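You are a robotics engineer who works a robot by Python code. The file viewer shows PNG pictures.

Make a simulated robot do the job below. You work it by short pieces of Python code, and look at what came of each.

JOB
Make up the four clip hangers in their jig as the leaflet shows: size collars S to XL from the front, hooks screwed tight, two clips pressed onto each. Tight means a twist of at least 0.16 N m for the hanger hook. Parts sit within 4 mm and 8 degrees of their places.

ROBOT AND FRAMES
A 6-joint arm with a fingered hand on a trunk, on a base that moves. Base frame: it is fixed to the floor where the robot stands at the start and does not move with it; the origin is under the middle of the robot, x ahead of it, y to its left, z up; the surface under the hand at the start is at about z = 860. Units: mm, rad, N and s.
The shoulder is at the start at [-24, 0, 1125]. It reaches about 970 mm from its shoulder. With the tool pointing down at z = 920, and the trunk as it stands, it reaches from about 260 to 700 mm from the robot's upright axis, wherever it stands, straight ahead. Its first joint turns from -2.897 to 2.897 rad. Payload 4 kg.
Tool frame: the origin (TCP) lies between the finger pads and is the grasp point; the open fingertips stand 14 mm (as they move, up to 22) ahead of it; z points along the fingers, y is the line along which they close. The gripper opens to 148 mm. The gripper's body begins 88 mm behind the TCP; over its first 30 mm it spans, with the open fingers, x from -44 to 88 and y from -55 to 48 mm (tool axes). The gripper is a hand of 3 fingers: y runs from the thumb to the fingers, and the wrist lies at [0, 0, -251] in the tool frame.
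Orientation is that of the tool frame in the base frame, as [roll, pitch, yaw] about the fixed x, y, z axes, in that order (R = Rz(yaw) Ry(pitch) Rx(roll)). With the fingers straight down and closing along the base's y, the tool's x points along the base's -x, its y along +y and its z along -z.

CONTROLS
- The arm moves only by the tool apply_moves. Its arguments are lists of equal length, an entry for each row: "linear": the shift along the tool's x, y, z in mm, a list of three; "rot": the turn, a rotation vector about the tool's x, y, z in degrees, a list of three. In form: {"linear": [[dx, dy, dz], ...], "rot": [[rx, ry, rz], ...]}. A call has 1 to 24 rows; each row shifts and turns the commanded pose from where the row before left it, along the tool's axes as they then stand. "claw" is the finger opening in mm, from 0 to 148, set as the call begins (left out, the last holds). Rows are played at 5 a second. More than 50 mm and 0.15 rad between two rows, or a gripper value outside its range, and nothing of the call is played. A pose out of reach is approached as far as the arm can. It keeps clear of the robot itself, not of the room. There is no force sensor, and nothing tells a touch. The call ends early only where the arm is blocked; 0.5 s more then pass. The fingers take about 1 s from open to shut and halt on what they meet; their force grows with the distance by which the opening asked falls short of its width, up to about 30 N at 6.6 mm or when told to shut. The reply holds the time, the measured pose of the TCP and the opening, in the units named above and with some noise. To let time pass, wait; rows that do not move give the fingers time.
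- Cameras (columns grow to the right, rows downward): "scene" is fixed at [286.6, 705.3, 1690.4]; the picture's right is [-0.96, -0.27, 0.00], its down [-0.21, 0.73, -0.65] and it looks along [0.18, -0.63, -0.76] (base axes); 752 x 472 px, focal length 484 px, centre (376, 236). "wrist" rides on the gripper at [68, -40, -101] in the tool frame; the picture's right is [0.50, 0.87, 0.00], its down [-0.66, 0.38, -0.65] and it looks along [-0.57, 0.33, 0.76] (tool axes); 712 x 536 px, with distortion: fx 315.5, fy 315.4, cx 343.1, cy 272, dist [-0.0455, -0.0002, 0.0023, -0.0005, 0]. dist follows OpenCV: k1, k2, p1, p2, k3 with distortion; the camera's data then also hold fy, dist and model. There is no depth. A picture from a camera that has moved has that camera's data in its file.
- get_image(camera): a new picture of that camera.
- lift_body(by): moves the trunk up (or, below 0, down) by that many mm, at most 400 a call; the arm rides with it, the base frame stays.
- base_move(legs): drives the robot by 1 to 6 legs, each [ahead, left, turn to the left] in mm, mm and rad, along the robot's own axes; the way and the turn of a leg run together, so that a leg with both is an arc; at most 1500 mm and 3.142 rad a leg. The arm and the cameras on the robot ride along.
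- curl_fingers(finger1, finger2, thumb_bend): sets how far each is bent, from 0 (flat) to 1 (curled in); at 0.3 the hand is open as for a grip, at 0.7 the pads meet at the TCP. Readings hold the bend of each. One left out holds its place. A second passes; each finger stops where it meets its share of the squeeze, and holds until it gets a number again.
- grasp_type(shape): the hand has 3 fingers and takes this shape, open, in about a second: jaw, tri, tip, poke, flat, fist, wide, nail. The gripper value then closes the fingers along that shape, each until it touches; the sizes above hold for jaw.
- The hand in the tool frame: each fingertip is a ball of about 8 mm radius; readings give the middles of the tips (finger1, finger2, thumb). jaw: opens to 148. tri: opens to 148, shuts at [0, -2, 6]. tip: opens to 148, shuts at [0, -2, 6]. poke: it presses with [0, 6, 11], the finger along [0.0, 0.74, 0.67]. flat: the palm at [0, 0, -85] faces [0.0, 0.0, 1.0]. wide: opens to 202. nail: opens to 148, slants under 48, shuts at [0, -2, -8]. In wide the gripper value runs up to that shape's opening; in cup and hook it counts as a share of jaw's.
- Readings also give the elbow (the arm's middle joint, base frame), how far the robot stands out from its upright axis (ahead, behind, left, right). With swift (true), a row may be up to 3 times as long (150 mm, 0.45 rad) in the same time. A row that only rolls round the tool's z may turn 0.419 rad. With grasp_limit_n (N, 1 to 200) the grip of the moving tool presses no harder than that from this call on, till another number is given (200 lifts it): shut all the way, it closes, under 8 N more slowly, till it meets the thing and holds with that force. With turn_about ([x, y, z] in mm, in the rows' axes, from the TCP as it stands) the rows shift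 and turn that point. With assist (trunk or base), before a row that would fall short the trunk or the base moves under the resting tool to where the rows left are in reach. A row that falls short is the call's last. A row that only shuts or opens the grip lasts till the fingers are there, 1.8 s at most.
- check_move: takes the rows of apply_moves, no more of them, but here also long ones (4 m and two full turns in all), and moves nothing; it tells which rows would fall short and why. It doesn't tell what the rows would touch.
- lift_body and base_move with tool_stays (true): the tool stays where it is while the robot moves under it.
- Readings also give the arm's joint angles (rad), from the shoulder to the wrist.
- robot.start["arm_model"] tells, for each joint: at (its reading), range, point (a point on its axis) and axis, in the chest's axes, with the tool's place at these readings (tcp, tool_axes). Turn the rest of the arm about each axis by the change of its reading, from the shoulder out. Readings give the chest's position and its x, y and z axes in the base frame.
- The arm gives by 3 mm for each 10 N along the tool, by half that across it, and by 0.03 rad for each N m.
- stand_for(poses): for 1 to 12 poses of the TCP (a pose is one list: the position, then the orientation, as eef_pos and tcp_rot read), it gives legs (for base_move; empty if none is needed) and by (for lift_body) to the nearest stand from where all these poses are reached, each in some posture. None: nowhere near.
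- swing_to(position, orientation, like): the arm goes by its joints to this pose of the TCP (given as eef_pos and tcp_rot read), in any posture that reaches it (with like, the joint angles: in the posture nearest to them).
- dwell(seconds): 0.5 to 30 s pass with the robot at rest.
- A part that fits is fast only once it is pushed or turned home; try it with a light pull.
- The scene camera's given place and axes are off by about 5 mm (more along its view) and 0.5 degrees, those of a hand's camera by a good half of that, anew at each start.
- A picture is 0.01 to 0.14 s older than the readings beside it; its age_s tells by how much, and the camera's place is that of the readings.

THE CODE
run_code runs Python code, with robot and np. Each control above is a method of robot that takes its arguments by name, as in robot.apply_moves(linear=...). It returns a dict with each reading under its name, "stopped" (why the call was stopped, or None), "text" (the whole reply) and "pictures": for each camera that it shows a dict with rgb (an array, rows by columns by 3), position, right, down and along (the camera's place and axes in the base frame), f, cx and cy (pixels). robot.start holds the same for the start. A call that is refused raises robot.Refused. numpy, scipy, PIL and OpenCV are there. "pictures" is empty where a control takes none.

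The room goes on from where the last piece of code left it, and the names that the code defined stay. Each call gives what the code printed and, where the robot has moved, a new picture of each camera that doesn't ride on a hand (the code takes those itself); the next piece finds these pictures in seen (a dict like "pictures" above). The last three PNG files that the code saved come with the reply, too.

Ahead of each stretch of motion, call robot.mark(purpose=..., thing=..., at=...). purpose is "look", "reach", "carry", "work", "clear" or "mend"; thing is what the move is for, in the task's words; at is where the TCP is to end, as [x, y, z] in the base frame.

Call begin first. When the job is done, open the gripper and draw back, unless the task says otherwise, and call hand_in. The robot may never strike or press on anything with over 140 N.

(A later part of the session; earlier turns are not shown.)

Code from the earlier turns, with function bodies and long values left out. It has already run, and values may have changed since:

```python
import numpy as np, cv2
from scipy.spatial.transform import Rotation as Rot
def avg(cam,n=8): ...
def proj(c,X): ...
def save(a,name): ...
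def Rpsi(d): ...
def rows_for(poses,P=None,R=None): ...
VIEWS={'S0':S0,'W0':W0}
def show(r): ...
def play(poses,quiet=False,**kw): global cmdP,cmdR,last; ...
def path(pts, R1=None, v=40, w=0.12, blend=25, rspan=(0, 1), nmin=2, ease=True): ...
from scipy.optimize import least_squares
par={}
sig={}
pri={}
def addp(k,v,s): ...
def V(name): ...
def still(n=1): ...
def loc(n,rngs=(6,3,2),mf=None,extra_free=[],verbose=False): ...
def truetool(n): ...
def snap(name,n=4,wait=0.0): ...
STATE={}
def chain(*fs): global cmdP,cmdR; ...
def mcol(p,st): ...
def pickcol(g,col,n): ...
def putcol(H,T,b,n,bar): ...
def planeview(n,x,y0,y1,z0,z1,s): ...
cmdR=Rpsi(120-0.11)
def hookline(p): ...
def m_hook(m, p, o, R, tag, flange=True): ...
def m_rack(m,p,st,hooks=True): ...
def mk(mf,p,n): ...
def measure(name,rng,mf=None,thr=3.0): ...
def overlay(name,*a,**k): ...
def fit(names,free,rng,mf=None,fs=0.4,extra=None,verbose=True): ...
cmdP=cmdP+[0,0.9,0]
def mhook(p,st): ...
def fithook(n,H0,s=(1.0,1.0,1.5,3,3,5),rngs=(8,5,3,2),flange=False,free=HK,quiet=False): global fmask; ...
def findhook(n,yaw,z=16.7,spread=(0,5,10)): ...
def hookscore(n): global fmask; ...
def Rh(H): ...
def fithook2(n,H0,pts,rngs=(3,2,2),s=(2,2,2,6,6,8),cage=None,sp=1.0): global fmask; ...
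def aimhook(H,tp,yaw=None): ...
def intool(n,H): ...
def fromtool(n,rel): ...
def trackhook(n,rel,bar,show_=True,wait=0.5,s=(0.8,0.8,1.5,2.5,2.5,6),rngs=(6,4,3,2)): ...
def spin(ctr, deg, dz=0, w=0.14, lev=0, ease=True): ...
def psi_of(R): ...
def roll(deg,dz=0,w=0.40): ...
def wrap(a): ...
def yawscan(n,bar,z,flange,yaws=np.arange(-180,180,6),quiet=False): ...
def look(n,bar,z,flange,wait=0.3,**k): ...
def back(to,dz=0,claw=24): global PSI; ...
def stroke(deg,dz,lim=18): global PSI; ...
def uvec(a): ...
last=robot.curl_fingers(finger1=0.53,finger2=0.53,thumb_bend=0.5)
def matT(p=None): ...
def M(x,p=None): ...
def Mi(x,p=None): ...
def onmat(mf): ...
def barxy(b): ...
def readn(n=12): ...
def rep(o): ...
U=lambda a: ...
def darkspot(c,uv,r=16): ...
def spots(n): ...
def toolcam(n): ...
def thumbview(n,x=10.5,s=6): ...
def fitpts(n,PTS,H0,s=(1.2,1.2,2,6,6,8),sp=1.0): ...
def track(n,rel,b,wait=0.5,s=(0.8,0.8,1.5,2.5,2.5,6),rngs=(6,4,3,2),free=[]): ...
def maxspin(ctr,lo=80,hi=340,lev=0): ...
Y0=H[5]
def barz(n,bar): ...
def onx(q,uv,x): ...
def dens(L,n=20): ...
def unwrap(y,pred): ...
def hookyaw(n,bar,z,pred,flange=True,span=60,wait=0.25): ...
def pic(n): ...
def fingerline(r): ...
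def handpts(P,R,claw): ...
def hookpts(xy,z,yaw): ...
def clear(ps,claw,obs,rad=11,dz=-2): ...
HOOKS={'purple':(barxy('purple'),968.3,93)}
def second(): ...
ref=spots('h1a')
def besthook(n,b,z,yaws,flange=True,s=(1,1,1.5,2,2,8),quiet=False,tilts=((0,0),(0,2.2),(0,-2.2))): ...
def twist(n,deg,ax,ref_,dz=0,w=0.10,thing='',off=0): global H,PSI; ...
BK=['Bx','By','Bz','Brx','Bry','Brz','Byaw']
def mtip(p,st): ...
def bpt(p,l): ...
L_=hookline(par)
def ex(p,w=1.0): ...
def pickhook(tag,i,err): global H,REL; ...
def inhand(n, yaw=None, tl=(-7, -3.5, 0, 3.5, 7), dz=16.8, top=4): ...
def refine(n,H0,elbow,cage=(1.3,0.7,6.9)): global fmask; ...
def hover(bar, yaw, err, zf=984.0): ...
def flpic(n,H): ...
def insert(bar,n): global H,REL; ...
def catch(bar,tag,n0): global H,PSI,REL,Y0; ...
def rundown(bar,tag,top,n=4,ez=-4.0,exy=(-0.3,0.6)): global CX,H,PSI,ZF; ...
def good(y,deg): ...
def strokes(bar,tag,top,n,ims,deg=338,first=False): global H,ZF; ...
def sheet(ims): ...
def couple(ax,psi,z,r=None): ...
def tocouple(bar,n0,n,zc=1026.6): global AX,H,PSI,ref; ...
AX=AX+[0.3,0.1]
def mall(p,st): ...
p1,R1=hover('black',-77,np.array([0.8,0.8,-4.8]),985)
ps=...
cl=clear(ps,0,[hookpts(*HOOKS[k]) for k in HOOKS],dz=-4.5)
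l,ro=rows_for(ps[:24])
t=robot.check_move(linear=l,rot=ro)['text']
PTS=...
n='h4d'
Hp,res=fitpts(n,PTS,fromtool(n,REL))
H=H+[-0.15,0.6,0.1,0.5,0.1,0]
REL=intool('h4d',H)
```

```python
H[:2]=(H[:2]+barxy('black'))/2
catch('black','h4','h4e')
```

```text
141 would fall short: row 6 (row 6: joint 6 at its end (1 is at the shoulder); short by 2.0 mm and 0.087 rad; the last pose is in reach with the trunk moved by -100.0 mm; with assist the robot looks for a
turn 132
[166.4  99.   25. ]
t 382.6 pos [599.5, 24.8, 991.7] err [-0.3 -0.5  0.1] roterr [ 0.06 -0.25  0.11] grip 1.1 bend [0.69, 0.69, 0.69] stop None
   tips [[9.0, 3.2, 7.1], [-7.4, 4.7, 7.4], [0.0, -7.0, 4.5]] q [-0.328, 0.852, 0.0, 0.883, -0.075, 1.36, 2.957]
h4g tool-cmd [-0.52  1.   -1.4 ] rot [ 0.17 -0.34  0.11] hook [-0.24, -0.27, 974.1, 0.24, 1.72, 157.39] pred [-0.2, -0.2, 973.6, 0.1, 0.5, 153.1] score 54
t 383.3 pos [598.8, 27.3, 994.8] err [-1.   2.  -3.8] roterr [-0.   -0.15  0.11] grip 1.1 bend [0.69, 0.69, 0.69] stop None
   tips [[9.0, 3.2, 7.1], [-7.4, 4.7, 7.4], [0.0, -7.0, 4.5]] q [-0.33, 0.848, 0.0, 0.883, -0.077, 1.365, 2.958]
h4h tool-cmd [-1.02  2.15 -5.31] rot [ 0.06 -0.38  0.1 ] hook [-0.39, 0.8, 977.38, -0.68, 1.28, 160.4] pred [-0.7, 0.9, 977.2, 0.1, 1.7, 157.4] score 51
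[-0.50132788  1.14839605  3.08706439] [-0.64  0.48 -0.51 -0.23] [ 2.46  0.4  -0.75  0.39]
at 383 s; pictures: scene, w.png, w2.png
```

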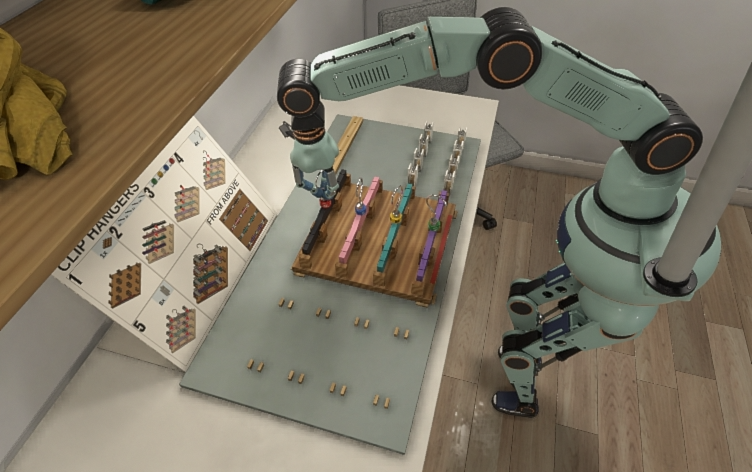

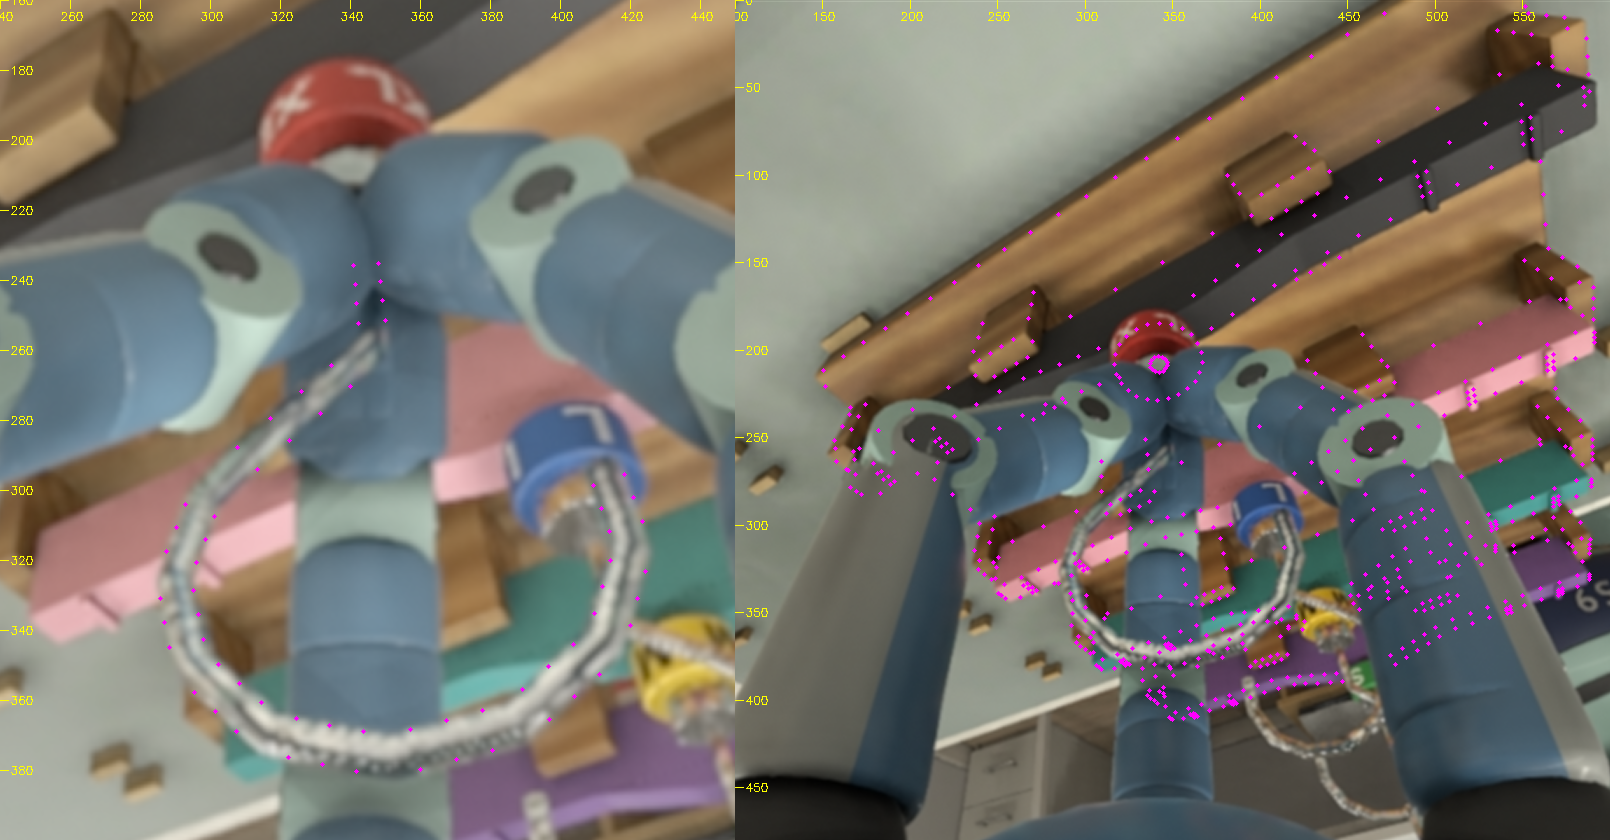

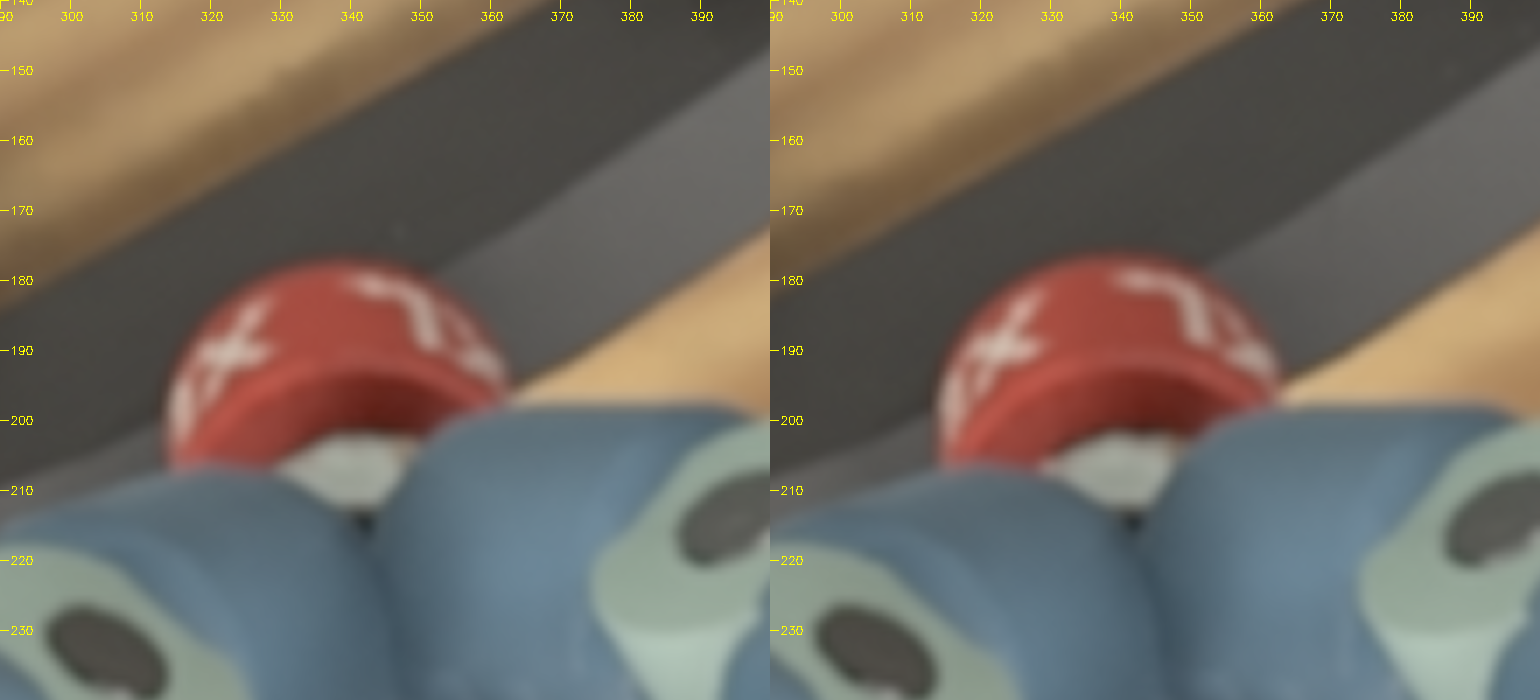

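```python
STATE['hookblack']='on'; STATE['hk3']='on'; bar='black'; top=188
b=barxy(bar); ZF=973.8; CX=b-[0.1,1.4]
robot.mark(purpose="work",thing="hook of the black hanger",at=[round(float(v),1) for v in np.r_[CX,ZF+5]])
play([(cmdP+[0,0,-2.8],cmdR)],quiet=True)
PSI=round(psi_of(cmdR))
ps=chain(lambda:path([np.r_[CX,cmdP[2]-2]],Rpsi(PSI),v=5,w=0.07,ease=False),lambda:roll(top-PSI,ZF+4.6+5.0-cmdP[2]))
print(clear(ps[2:],28,[hookpts(b,ZF,H[5])]+[hookpts(*HOOKS[k]) for k in HOOKS],dz=-5).min(0))
play(ps,claw=28,quiet=True); PSI=top
def fstrokes(bar,tag,top,n,ims,deg=338,first=False):
    global H,ZF
    for k in range(n):
        if not(first and k==0): back(top,0.0,28)
        nm=tag+'k%d'%k; H=hookyaw(nm,bar,ZF,H[5],span=25); ims.append(pic(nm)); y=H[5]
        d=truetool(nm)[0]-np.r_[H[:2],max(ZF+4.4,975.6)]; print('   off',d.round(1))
        if hookscore(nm)<50 or np.linalg.norm(d[:2])>3 or abs(d[2])>3: print('odd'); return False
        if np.linalg.norm(d[:2])>1.2 or abs(d[2])>1.1: play([(cmdP-0.75*d,cmdR)],quiet=True)
        stroke(deg,-0.7*deg/338,12); ZF-=1.05*deg/338
        nm=tag+'l%d'%k; H=hookyaw(nm,bar,ZF,y-deg+8,flange=True,span=30); ims.append(pic(nm))
        if y-H[5]<deg-30: print('odd'); return False
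    return True
ims=[]; print(fstrokes(bar,'h4',top,4,ims,first=True)); sheet(ims); print(cmdP,ZF,PSI,last['joint angles'])
```

```text
[  5.8 156.4  91.1  17.4]
h4k0 tool-cmd [-0.7  1.7 -5. ] hook [-0.0, -0.5, 973.2, -0.2, -0.0, -201.0] turned 126 score 81 tips [[20.1, 10.8, 6.3], [-18.5, 11.0, 5.5], [0.1, -21.9, 6.1]]
   off [-0.7  0.7  0.2]
h4l0 tool-cmd [-0.5  1.9 -4.6] hook [-0.6, -0.1, 973.3, 0.4, 0.5, -531.2] turned 456 score 73 tips [[13.0, 7.3, 5.8], [-11.0, 6.1, 6.5], [-0.7, -13.4, 5.8]]
h4k1 tool-cmd [-0.1  2.  -4.8] hook [0.0, -0.7, 972.5, -0.6, 0.4, -531.5] turned 457 score 81 tips [[19.3, 10.9, 5.9], [-19.2, 11.3, 6.2], [0.6, -22.0, 5.8]]
   off [-0.2  1.4  0.7]
h4l1 tool-cmd [-0.2  1.4 -4.4] hook [-0.6, -0.2, 971.6, 0.1, 0.3, -865.2] turned 790 score 72 tips [[12.5, 7.1, 5.5], [-11.6, 7.1, 5.7], [0.2, -13.2, 6.0]]
h4k2 tool-cmd [-0.2  2.3 -4.2] hook [-0.2, -0.4, 971.1, -0.5, 0.5, -865.2] turned 790 score 84 tips [[19.5, 10.7, 6.1], [-19.1, 11.7, 5.9], [-0.3, -22.2, 5.5]]
   off [0.1 0.2 1.1]
h4l2 tool-cmd [ 0.2  1.5 -3.5] hook [-0.3, -1.3, 971.4, -1.1, 0.0, -1192.8] turned 1118 score 60 tips [[12.7, 7.3, 6.7], [-11.0, 6.4, 5.6], [0.5, -12.1, 5.8]]
h4k3 tool-cmd [-0.3  1.  -3. ] hook [-0.6, -0.8, 969.6, 0.0, 1.5, -1192.5] turned 1118 score 72 tips [[18.7, 10.4, 5.9], [-19.2, 11.5, 6.1], [0.3, -21.5, 6.2]]
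   off [ 0.3 -0.8  1.3]
h4l3 tool-cmd [-0.4  1.4 -2.6] hook [-0.1, 0.3, 969.4, 1.2, -0.7, -1530.9] turned 1456 score 47 tips [[12.2, 6.7, 6.6], [-11.5, 6.3, 5.5], [-0.6, -12.5, 5.7]]
True
[598.19427924  23.21931135 978.22314188] 969.6000000000001 -150 [-0.311, 0.78, 0.0, 1.063, -0.042, 1.171, 2.941]
at 422 s; pictures: scene
```

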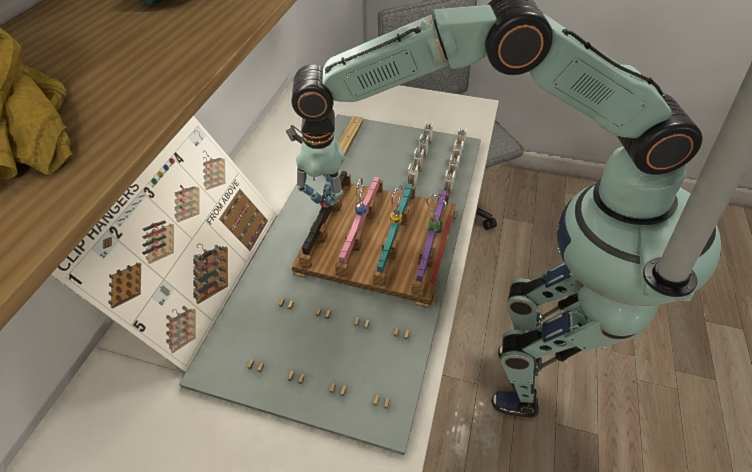

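```python
back(188,0.0,28)
H=hookyaw('h4u',bar,ZF,H[5],span=25); ims=[pic('h4u')]; y=H[5]; d=truetool('h4u')[0]-np.r_[H[:2],975.6]; print('off',d.round(2))
if np.linalg.norm(d[:2])>1.2 or abs(d[2])>1.0: play([(cmdP-0.75*d,cmdR)],quiet=True)
deg=round(1690-(Y0-y)); print(deg)
stroke(deg,-0.3,12); ZF-=0.7; show(last)
H=hookyaw('h4v',bar,ZF,y-deg+18,flange=True,span=40); ims.append(pic('h4v')); print('followed',y-H[5]); save(np.hstack(ims),'w.png')
```

```text
h4u tool-cmd [ 0.   2.  -2.3] hook [-0.5, -0.9, 968.6, -0.8, -0.4, -1524.5] turned 1450 score 76 tips [[18.4, 11.1, 6.0], [-18.5, 11.2, 5.9], [-0.2, -21.8, 6.2]]
off [0.31 0.91 0.28]
240
t 430.5 pos [597.9, 23.2, 976.6] err [-0.3 -0.  -1.3] roterr [-0.07 -0.06 -0.07] grip 10.6 bend [0.67, 0.67, 0.67] stop None
   tips [[12.6, 6.2, 6.7], [-10.8, 7.0, 4.7], [0.5, -13.1, 6.4]] q [-0.312, 0.78, 0.0, 1.063, -0.045, 1.171, 1.234]
h4v tool-cmd [-0.1  1.8 -2.2] hook [0.5, -0.4, 968.3, -0.1, -0.8, -1748.4] turned 1674 score 65 tips [[12.6, 6.2, 6.7], [-10.8, 7.0, 4.7], [0.5, -13.1, 6.4]]
followed 223.88846501991293
at 430 s; pictures: scene, w.png
```

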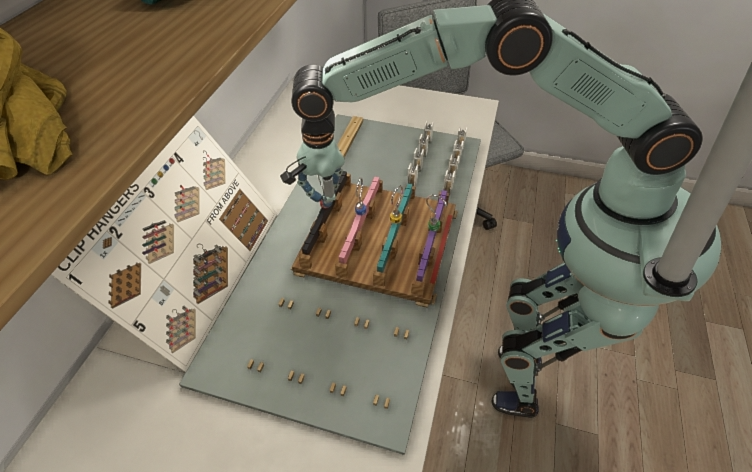

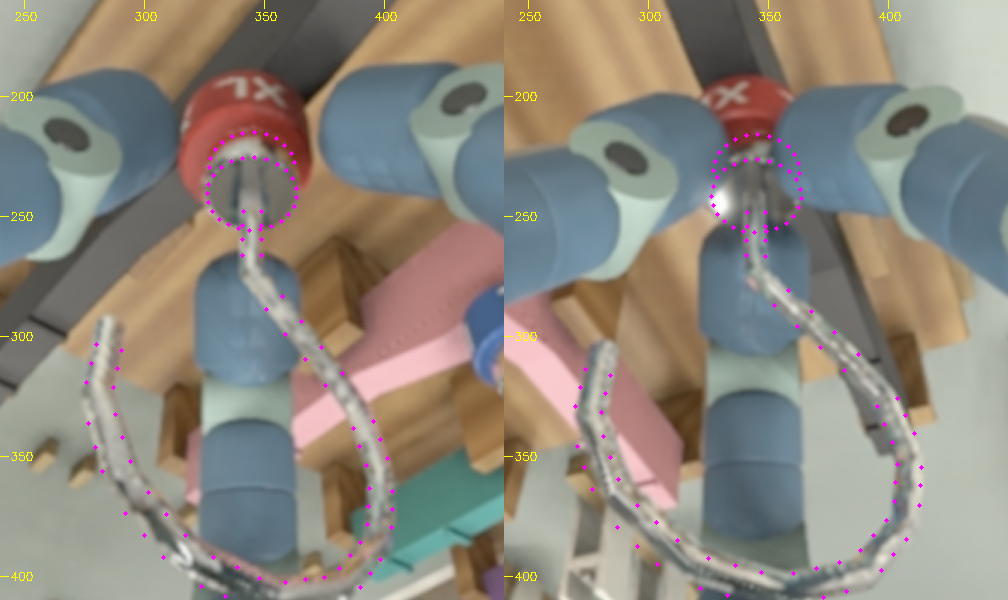

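```python
q=Mi(barxy('black')+[-0.2,-0.6]); par['blackJx'],par['blackJy']=q
def tocouple(bar,n0,n,zc=1026.2):
    global AX,PSI,H,ref
    T,R=truetool(n0); err=T-cmdP; b=barxy(bar); AX=b-err[:2]; th=H[5]
    ps_=unwrap(th-79,PSI); p1,R1=couple(AX,ps_,zc-err[2])
    ps=path([np.r_[p1[:2],cmdP[2]+26],p1],R1,v=14,w=0.13,blend=10,rspan=(0,0.45))
    cl=clear([(p+err,R_) for p,R_ in ps],34,[hookpts(b,968.5,th)]+[hookpts(*HOOKS[k]) for k in HOOKS],dz=0); print(round(ps_),cl.T); assert cl.min()>1.3
    robot.mark(purpose="work",thing="hook of the %s hanger"%bar,at=[round(float(v),1) for v in p1])
    play(still(1)+ps,claw=34); PSI=ps_
    c=snap(n,8,0.3); loc(n,(4,2)); T,R=truetool(n); print((T-cmdP).round(2), np.degrees(Rot.from_matrix(R@cmdR.T).as_rotvec()).round(2))
    H=besthook(n,b,968.5,[th-6,th-2,th+3]); d=H[:2]-(T-cmdP)[:2]-AX; print('turned',Y0-H[5],'axis-cmd',d)
    ref=spots(n); save(overlay(n,(220,100,460,360),3,None,mf=mhook,gam=0.7),'w0.png'); return d,T[2]-zc
d,ez=tocouple('black','h4v','h4w')
if np.linalg.norm(d)<1.5 and abs(ez)<2.5:
    AX=AX+0.6*d; H[5]+=1800
    twist('h4x',60,AX,ref,dz=-0.7*ez,w=0.10,thing='hook of the black hanger',off=-3)
```

```text
-27 [[ 13.1   8.7   4.2   3.5   4.3   3.7   3.3   3.7   3.7   3.6]
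 [178.7 174.2 168.9 164.6 163.2 164.2 165.5 166.9 167.8 168.2]
 [108.8 104.6  99.8  96.5  95.9  97.   98.2  99.9 101.1 101.6]
 [ 38.1  32.7  27.   22.5  21.4  22.8  25.6  29.1  31.3  32.1]]
t 433.9 pos [598.3, 9.8, 1029.6] err [-0.6 -0.5  1.2] roterr [ 0.16 -0.31  0.34] grip 33.4 bend [0.61, 0.61, 0.61] stop None
   tips [[22.0, 11.2, 6.4], [-20.6, 13.4, 6.3], [0.1, -25.3, 6.4]] q [-0.295, 0.719, 0.0, 1.025, -0.038, 1.265, 0.775]
[-0.7   1.12 -1.39] [ 0.08 -0.22  0.49]
h4w hook [597.98, 24.94, 968.82, -0.39, 0.35, -1754.06] score 80
turned 1679.2858561190687 axis-cmd [0.32285919 1.04251864]
t 437.1 pos [587.4, 17.1, 1025.9] err [ 0.   0.6 -1.9] roterr [ 0.22 -0.28  0.53] grip 31.4 bend [0.65, 0.65, 0.62] stop None
   tips [[17.2, 6.7, 3.9], [-15.2, 8.9, 3.5], [-0.5, -19.1, 4.3]] q [-0.311, 0.691, 0.0, 1.086, -0.04, 1.234, 1.836]
PSI -87.43214631422256 tool-cmd [-0.31  2.24 -1.64] [ 0.19 -0.38  0.49]
h4x hook [597.17, 26.15, 968.92, 0.8, 1.49, 2.93] score 54
yaw-psi 93.4 spots [[9.7, 6.2], [-17.3, 4.2], [7.6, 2.5], [-12.6, -0.2]]
at 437 s; pictures: scene, w0.png, w.png
```

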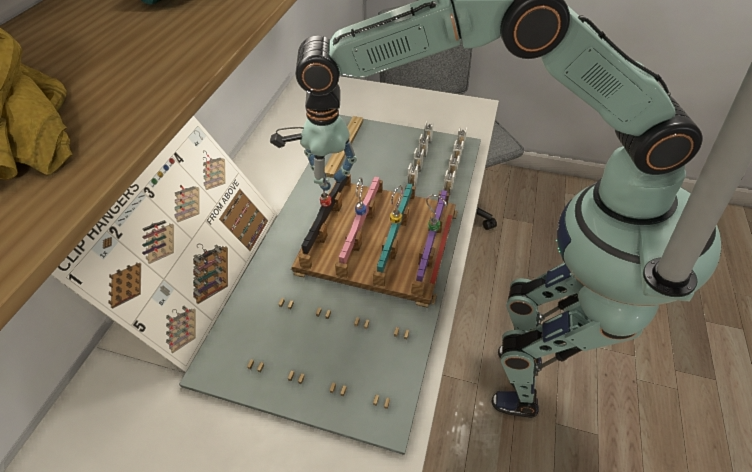

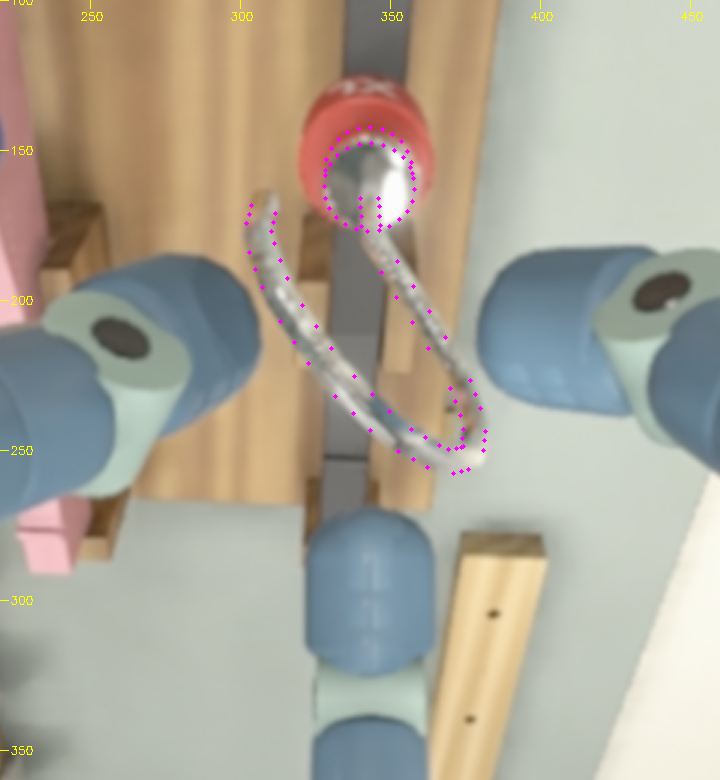

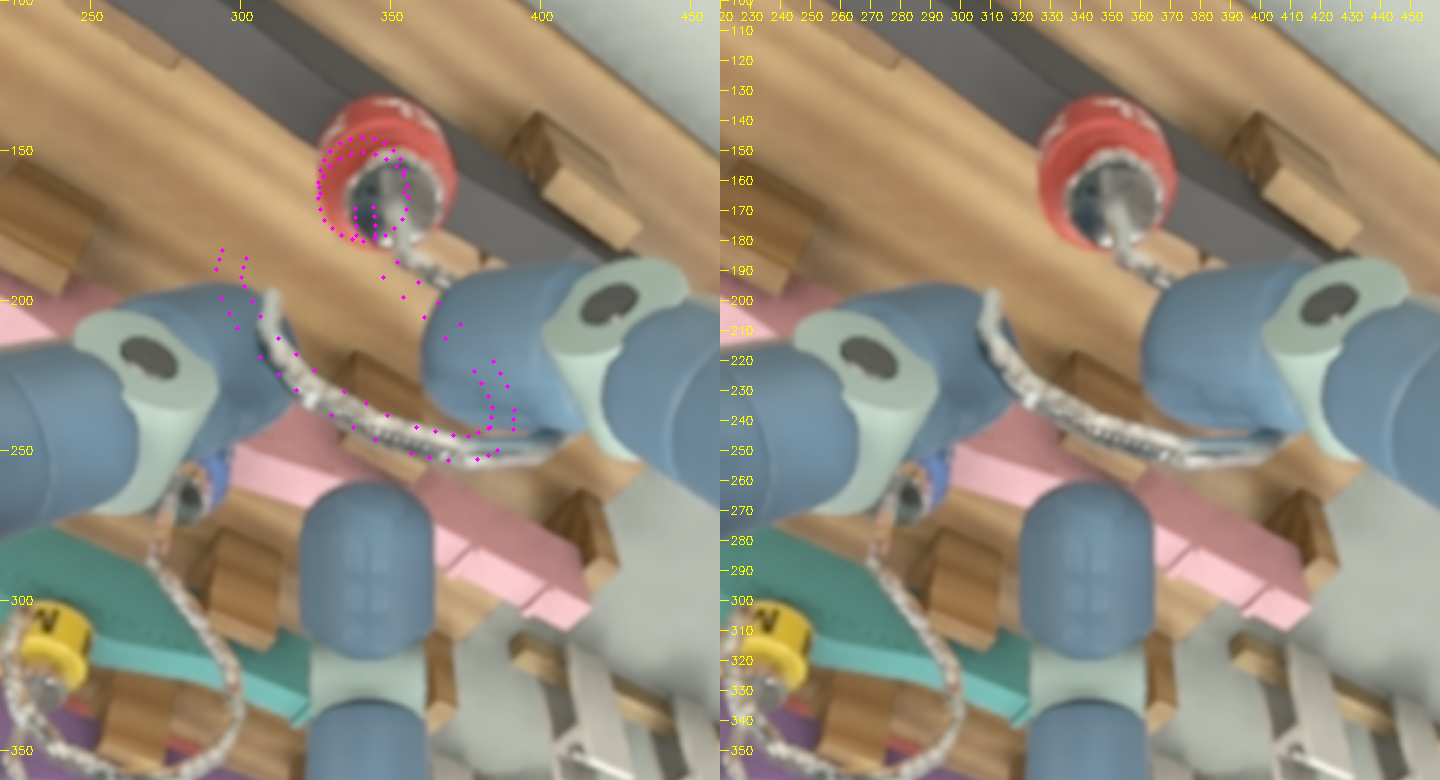

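```python
n='h4x'; S7=avg('scene',8); S7['st']=dict(STATE); VIEWS['S7']=S7; b=barxy('black')
z1=par['z1']-par['z0']
for k,v,s_ in zip(BK,[b[0],b[1],915,2,0,-0.5,12],[2,4,5,4,3,1,10]): addp(k,v,s_)
def ex(p,w=1.0):
    Rz=Rot.from_euler('z',p['Byaw'],degrees=True).as_matrix(); hk=lambda j:bpt(p,Rz@L_[j]+[0,0,54.85]); cw=V(n)
    return np.concatenate([(proj(cw,hk(0))-(351,167)),(proj(cw,hk(1))-(355,186)),(proj(cw,hk(10))-(310,198)),(proj(cw,hk(6))-(377,252))*[0.3,1]])*w
sol=least_squares(lambda x:np.r_[ex({**par,**dict(zip(BK,x))}),[(a-pri[k])/sig[k] for a,k in zip(x,BK)]],[par[k] for k in BK]); par.update(zip(BK,sol.x)); print(sol.x.round(2),sol.fun.round(1))
for rng in (6,4,3,2): sd=fit([n,'S7'],BK,rng,mf=mtip,extra=lambda p:ex(p,0.3))
print([round(float(par[k]),2) for k in BK],b); print('left end',bpt(par,(0,125,0)).round(1),'right end',bpt(par,(0,-125,0)).round(1))
T,R=truetool(n); tips=np.array(last['fingertips'])@R.T+T; print(T.round(1),tips.round(1))
Rz=Rot.from_euler('z',par['Byaw'],degrees=True).as_matrix(); Wp=np.array([bpt(par,Rz@q+[0,0,54.85]) for q in dens(hookline(par))])
for t in tips:
    d=np.linalg.norm(Wp-t,axis=1); j=d.argmin(); print(round(d[j],1),Wp[j].round(1),(Wp[j]-t).round(1))
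save(np.hstack([overlay(n,(160,0,600,330),2.4,None,mf=mtip)[:790],overlay('S7',(290,150,360,270),6.6,None,mf=mtip)[:790]]),'w.png')
```

```text
[ 5.9887e+02  2.5010e+01  9.1777e+02  2.8700e+00  1.5800e+00 -4.5000e-01
  1.6470e+01] [ 0.1  0.6 -0.3 -0.8  0.4  0.1 -0.6  0.1  0.3  0.1  0.6  0.2  0.5  0.1
  0.4]
rng 6 {'h4x': (123, 0.52), 'S7': (213, 1.09)}
rng 4 {'h4x': (120, 0.46), 'S7': (213, 0.55)}
rng 3 {'h4x': (120, 0.52), 'S7': (212, 0.43)}
rng 2 {'h4x': (116, 0.44), 'S7': (205, 0.34)}
[598.55, 24.27, 916.22, 2.91, 0.82, -0.88, 12.0] [598.23129592  24.59602654]
left end [600.6 149.1 922.6] right end [ 596.5 -100.5  909.9]
[ 587.1   18.8 1026.2] [[ 604.6   13.  1022.4]
 [ 572.4    9.1 1022.6]
 [ 585.6   37.8 1022. ]]
13.5 [ 603.3    2.1 1030.4] [ -1.3 -10.9   8. ]
32.6 [ 603.1    3.1 1031.6] [30.7 -6.   9.1]
10.5 [ 596.1   38.9 1022.1] [10.5  1.   0.2]
at 437 s; pictures: w.png
```

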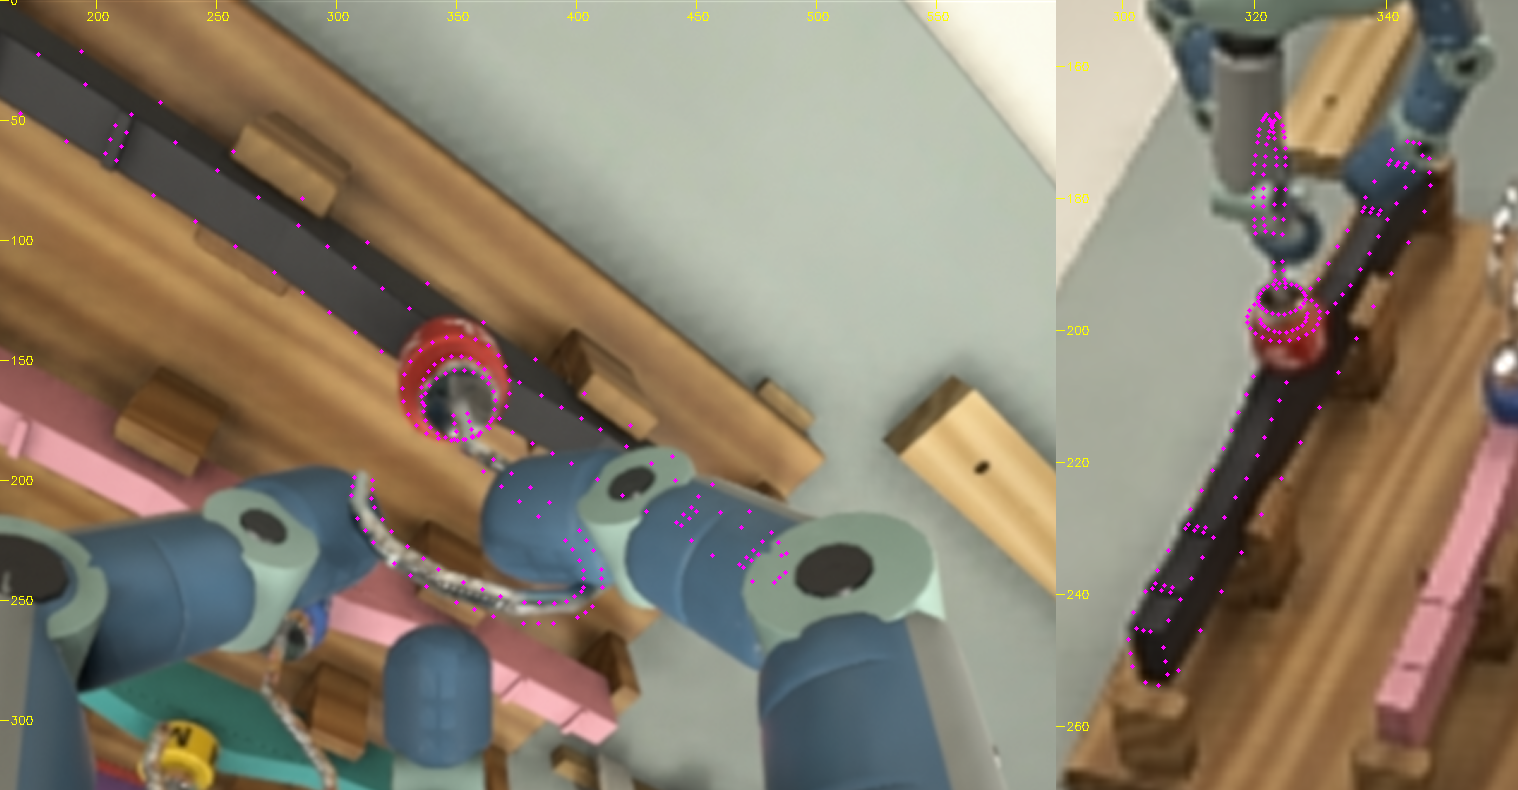

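```python
robot.mark(purpose="mend",thing="black bar",at=[round(float(v),1) for v in cmdP])
last=robot.curl_fingers(finger1=0.605,finger2=0.605,thumb_bend=0.603); show(last)
n='h4y'; c=snap(n,8,0.3); loc(n,(4,2)); T,R=truetool(n); print((T-cmdP).round(2), np.degrees(Rot.from_matrix(R@cmdR.T).as_rotvec()).round(2))
H=besthook(n,b,968.5,[8,13,18]); print('yaw-psi',H[5]-PSI,(spots(n)-ref)[:,:2].round(1).tolist(),barz(n,'black'))
save(np.hstack([overlay(n,(220,100,460,360),3,None,mf=mhook,gam=0.7),overlay(n,(140,0,560,390),2,None)]),'w.png')
```

```text
t 438.4 pos [587.5, 17.0, 1025.7] err [ 0.1  0.5 -2.1] roterr [ 0.22 -0.28  0.41] grip 29.6 bend [0.59, 0.6, 0.59] stop None
   tips [[25.5, 13.0, 4.2], [-22.9, 11.8, 4.8], [0.1, -24.0, 4.9]] q [-0.311, 0.691, 0.0, 1.086, -0.04, 1.232, 1.838]
[-0.19  2.32 -2.02] [ 0.14 -0.38  0.39]
h4y hook [597.92, 26.19, 969.41, 1.84, 1.36, 5.25] score 60
yaw-psi 92.68659869543103 [[-1.4, 2.4], [12.2, -6.2], [-7.3, -0.2], [19.5, -5.1]] [ 1.1   0.42  0.01 -0.32]
at 438 s; pictures: scene, w.png
```

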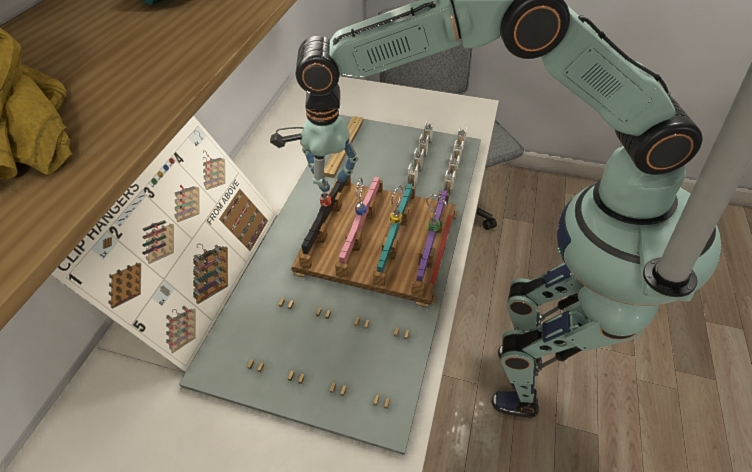

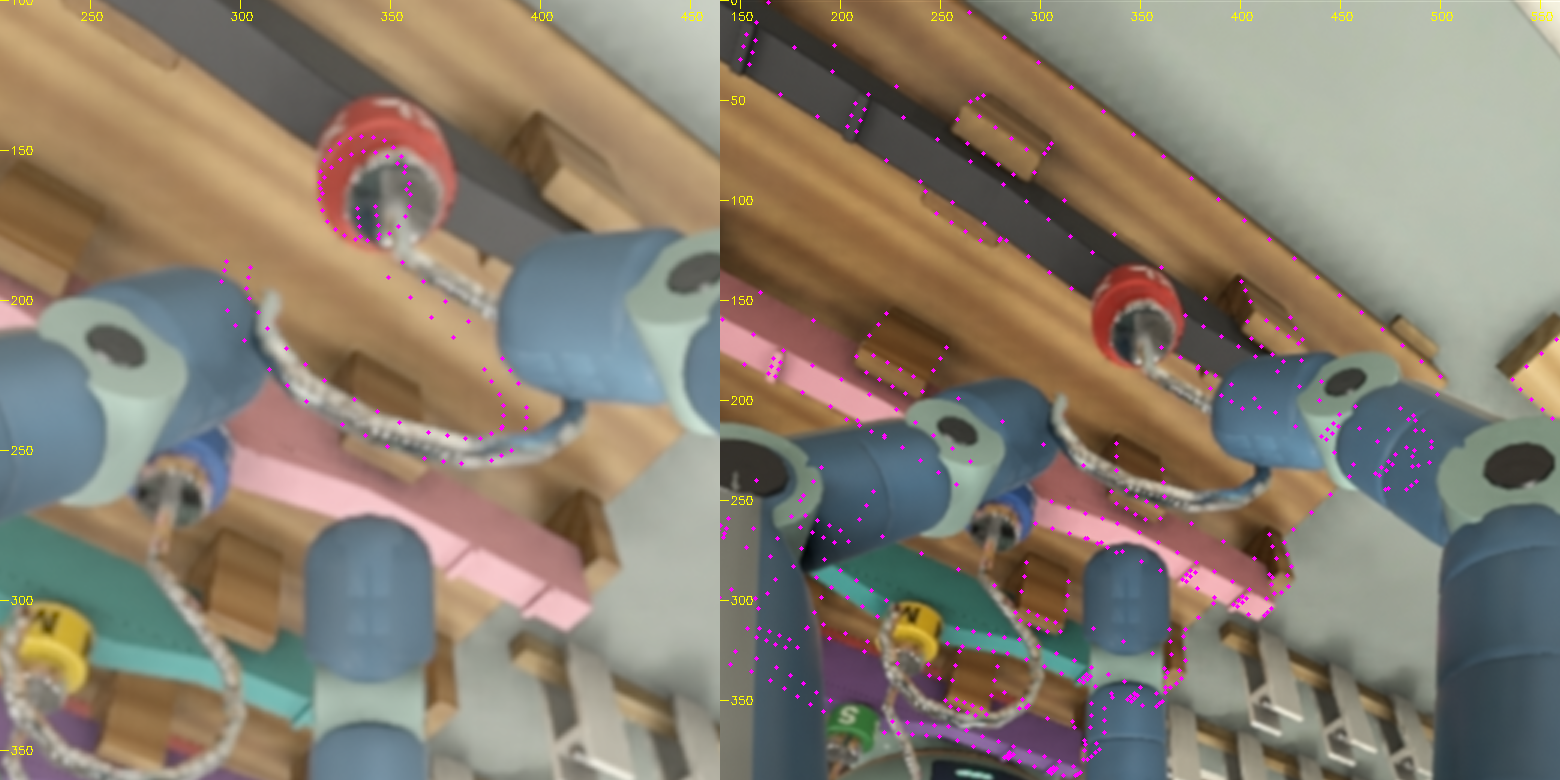

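```python
play(spin(AX,20,w=0.1)); PSI+=20
n='h4z'; c=snap(n,8,0.4); loc(n,(4,2)); T,R=truetool(n); print((T-cmdP).round(2), np.degrees(Rot.from_matrix(R@cmdR.T).as_rotvec()).round(2))
S8=avg('scene',8); S8['st']=dict(STATE); VIEWS['S8']=S8
best=None
for rx,zz in ((0,913.6),(2.9,916.3)):
    for k,v,s_ in zip(BK,[b[0],b[1],zz,rx,0,-0.5,14],[2,3,3,3,3,1,8]): addp(k,v,s_)
    for rng in (5,3,2): sd=fit([n,'S8'],BK,rng,mf=mtip,verbose=False)
    sc=measure(n,1.2,mtip)[:,5].sum(); print(round(sc),[round(float(par[k]),2) for k in BK])
    if best is None or sc>best[0]: best=(sc,{k:par[k] for k in BK})
par.update(best[1]); print('left end',bpt(par,(0,125,0)).round(1),'right end',bpt(par,(0,-125,0)).round(1))
save(np.hstack([overlay(n,(160,0,600,330),2.4,None,mf=mtip)[:790],overlay('S8',(290,150,360,270),6.6,None,mf=mtip)[:790]]),'w.png')
```

```text
t 440.0 pos [589.6, 13.4, 1027.8] err [-0.8  0.3 -0. ] roterr [ 0.22 -0.28  0.24] grip 30.9 bend [0.6, 0.6, 0.6] stop None
   tips [[22.9, 13.1, 5.0], [-22.9, 11.8, 4.8], [-0.5, -25.9, 5.6]] q [-0.304, 0.696, 0.0, 1.073, -0.038, 1.239, 1.485]
[-0.14  2.66 -1.74] [ 0.29 -0.33  0.27]
103 [598.22, 24.31, 913.49, 0.17, -0.04, -0.85, 21.03]
100 [598.43, 24.24, 913.9, 0.45, -0.25, -0.82, 22.23]
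left end [600.1 149.3 913.8] right end [ 596.4 -100.7  913.1]
at 440 s; pictures: scene, w.png
```

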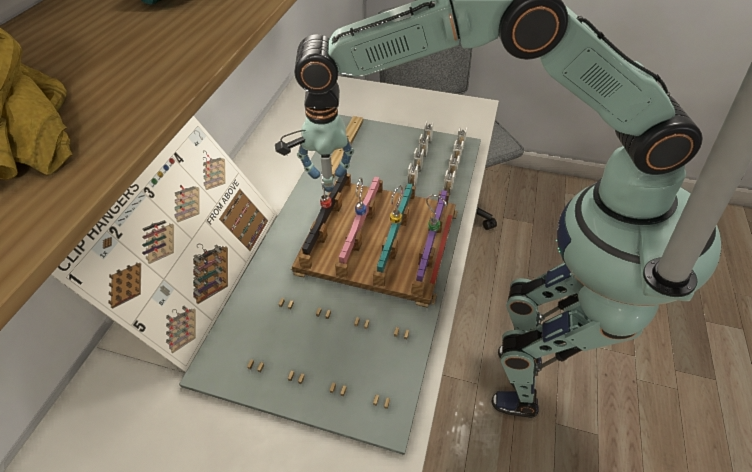

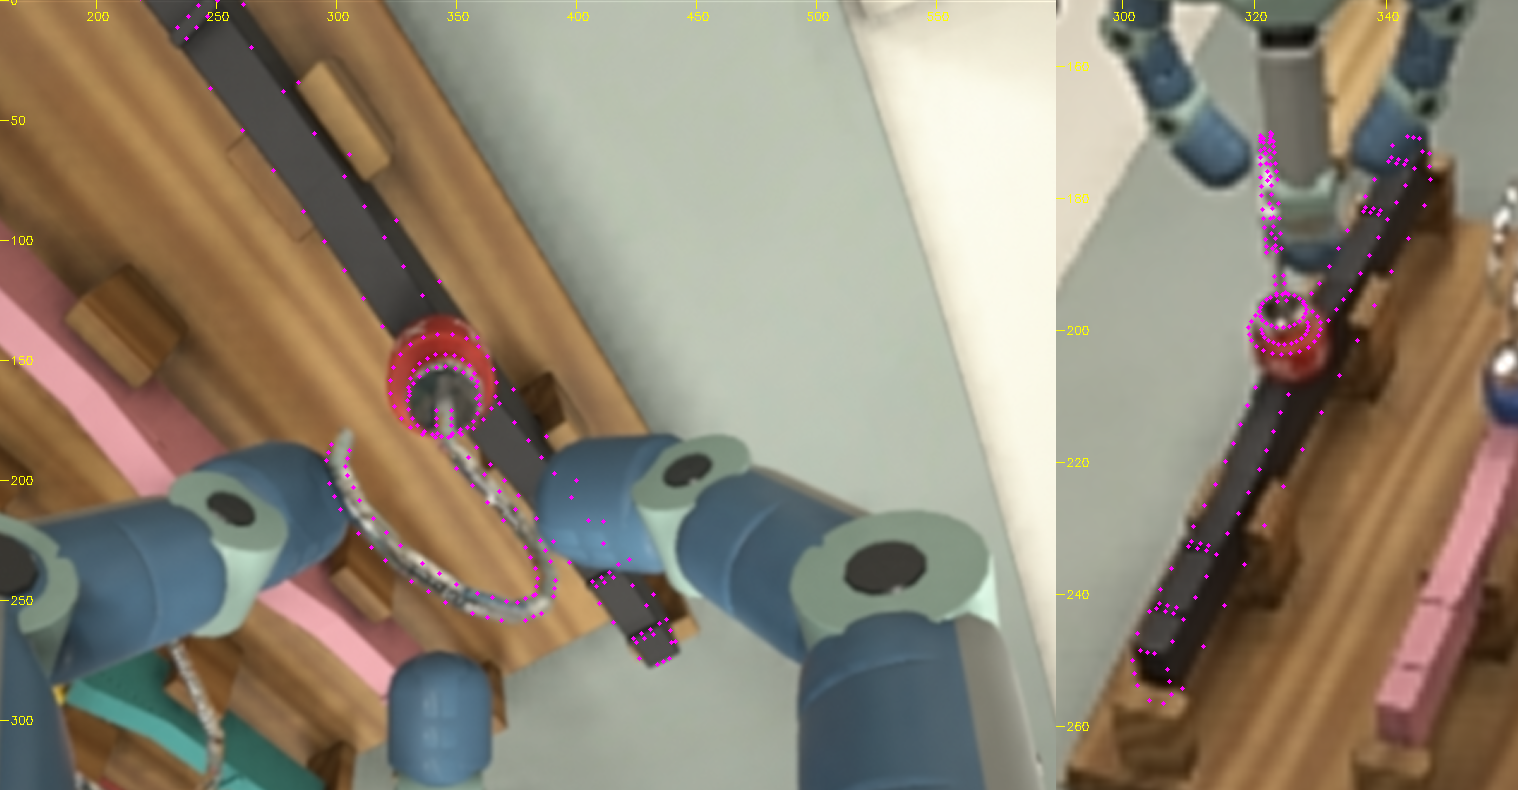

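```python
q=Mi([par['Bx'],par['By']]); par['blackJx'],par['blackJy']=q; b=barxy('black')
H=besthook(n,b,968.5,[17,21,25]); err=(T-cmdP)[:2]; print(AX+err-H[:2])
A_=(b+H[:2])/2-err+[0,-0.6]; sh=A_-AX; AX=A_; ref=spots(n)
play([(cmdP+np.r_[sh,0],cmdR)],quiet=True,grasp_limit_n=24)
twist('h4A',34,AX,ref,w=0.09,thing='hook of the black hanger',off=-2)
```

```text
h4z hook [598.19, 23.52, 968.51, -0.72, 0.54, 18.66] score 94
[0.22385409 2.54579765]
t 442.9 pos [585.8, 17.1, 1028.0] err [-0.   0.4  0.2] roterr [ 0.07 -0.13  0.49] grip 32.4 bend [0.58, 0.6, 0.6] stop None
   tips [[25.8, 12.9, 7.0], [-22.9, 11.8, 4.8], [-0.5, -25.9, 5.6]] q [-0.312, 0.689, 0.0, 1.087, -0.044, 1.236, 2.084]
PSI -101.43214631422256 tool-cmd [-0.62  2.02 -1.28] [ 0.06 -0.36  0.57]
h4A hook [598.37, 23.59, 968.36, 0.72, 1.14, 3.66] score 93
yaw-psi 107.1 spots [[-0.2, -0.4], [3.0, -5.1], [1.3, 0.1], [0.1, -1.8]]
at 443 s; pictures: scene, w.png
```

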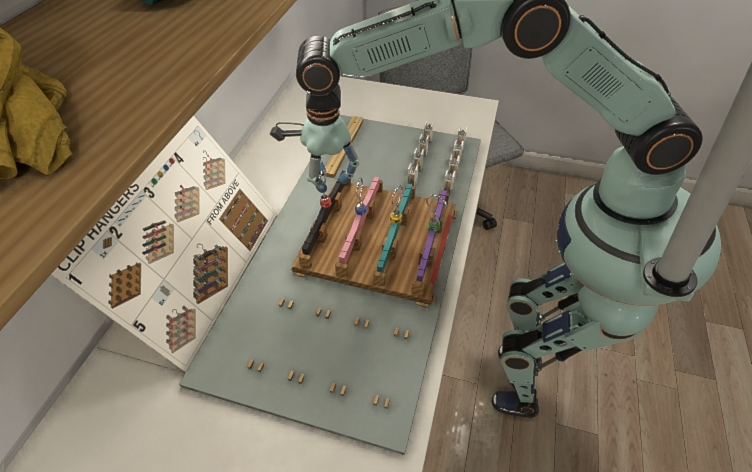

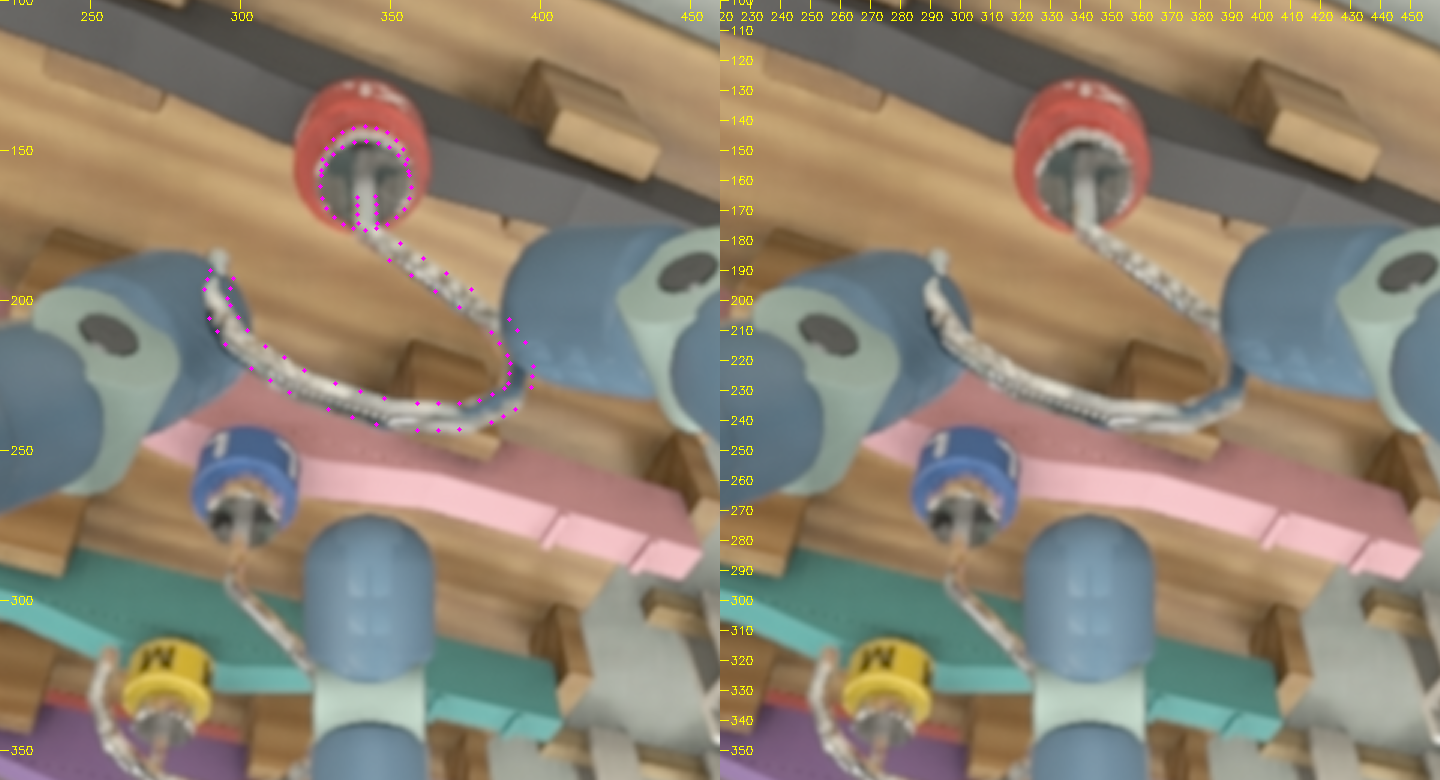

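```python
twist('h4B',22,AX,ref,w=0.09,thing='hook of the black hanger',off=0)
```

```text
t 444.8 pos [583.7, 23.6, 1026.1] err [-1.6  1.9 -1.7] roterr [ 0.27 -0.18  0.2 ] grip 29.7 bend [0.6, 0.6, 0.6] stop None
   tips [[21.8, 13.0, 6.0], [-22.9, 11.8, 4.8], [-0.5, -25.9, 5.6]] q [-0.319, 0.689, 0.0, 1.089, -0.042, 1.234, 2.48]
PSI -123.43214631422256 tool-cmd [-1.23  1.88 -1.96] [ 0.25 -0.3   0.1 ]
h4B hook [599.14, 24.85, 966.54, 1.02, 1.77, -16.9] score 49
yaw-psi 106.5 spots [[1.3, -0.1], [-4.3, 1.5], [2.7, 0.8], [-7.1, 1.4]]
at 445 s; pictures: scene, w.png
```

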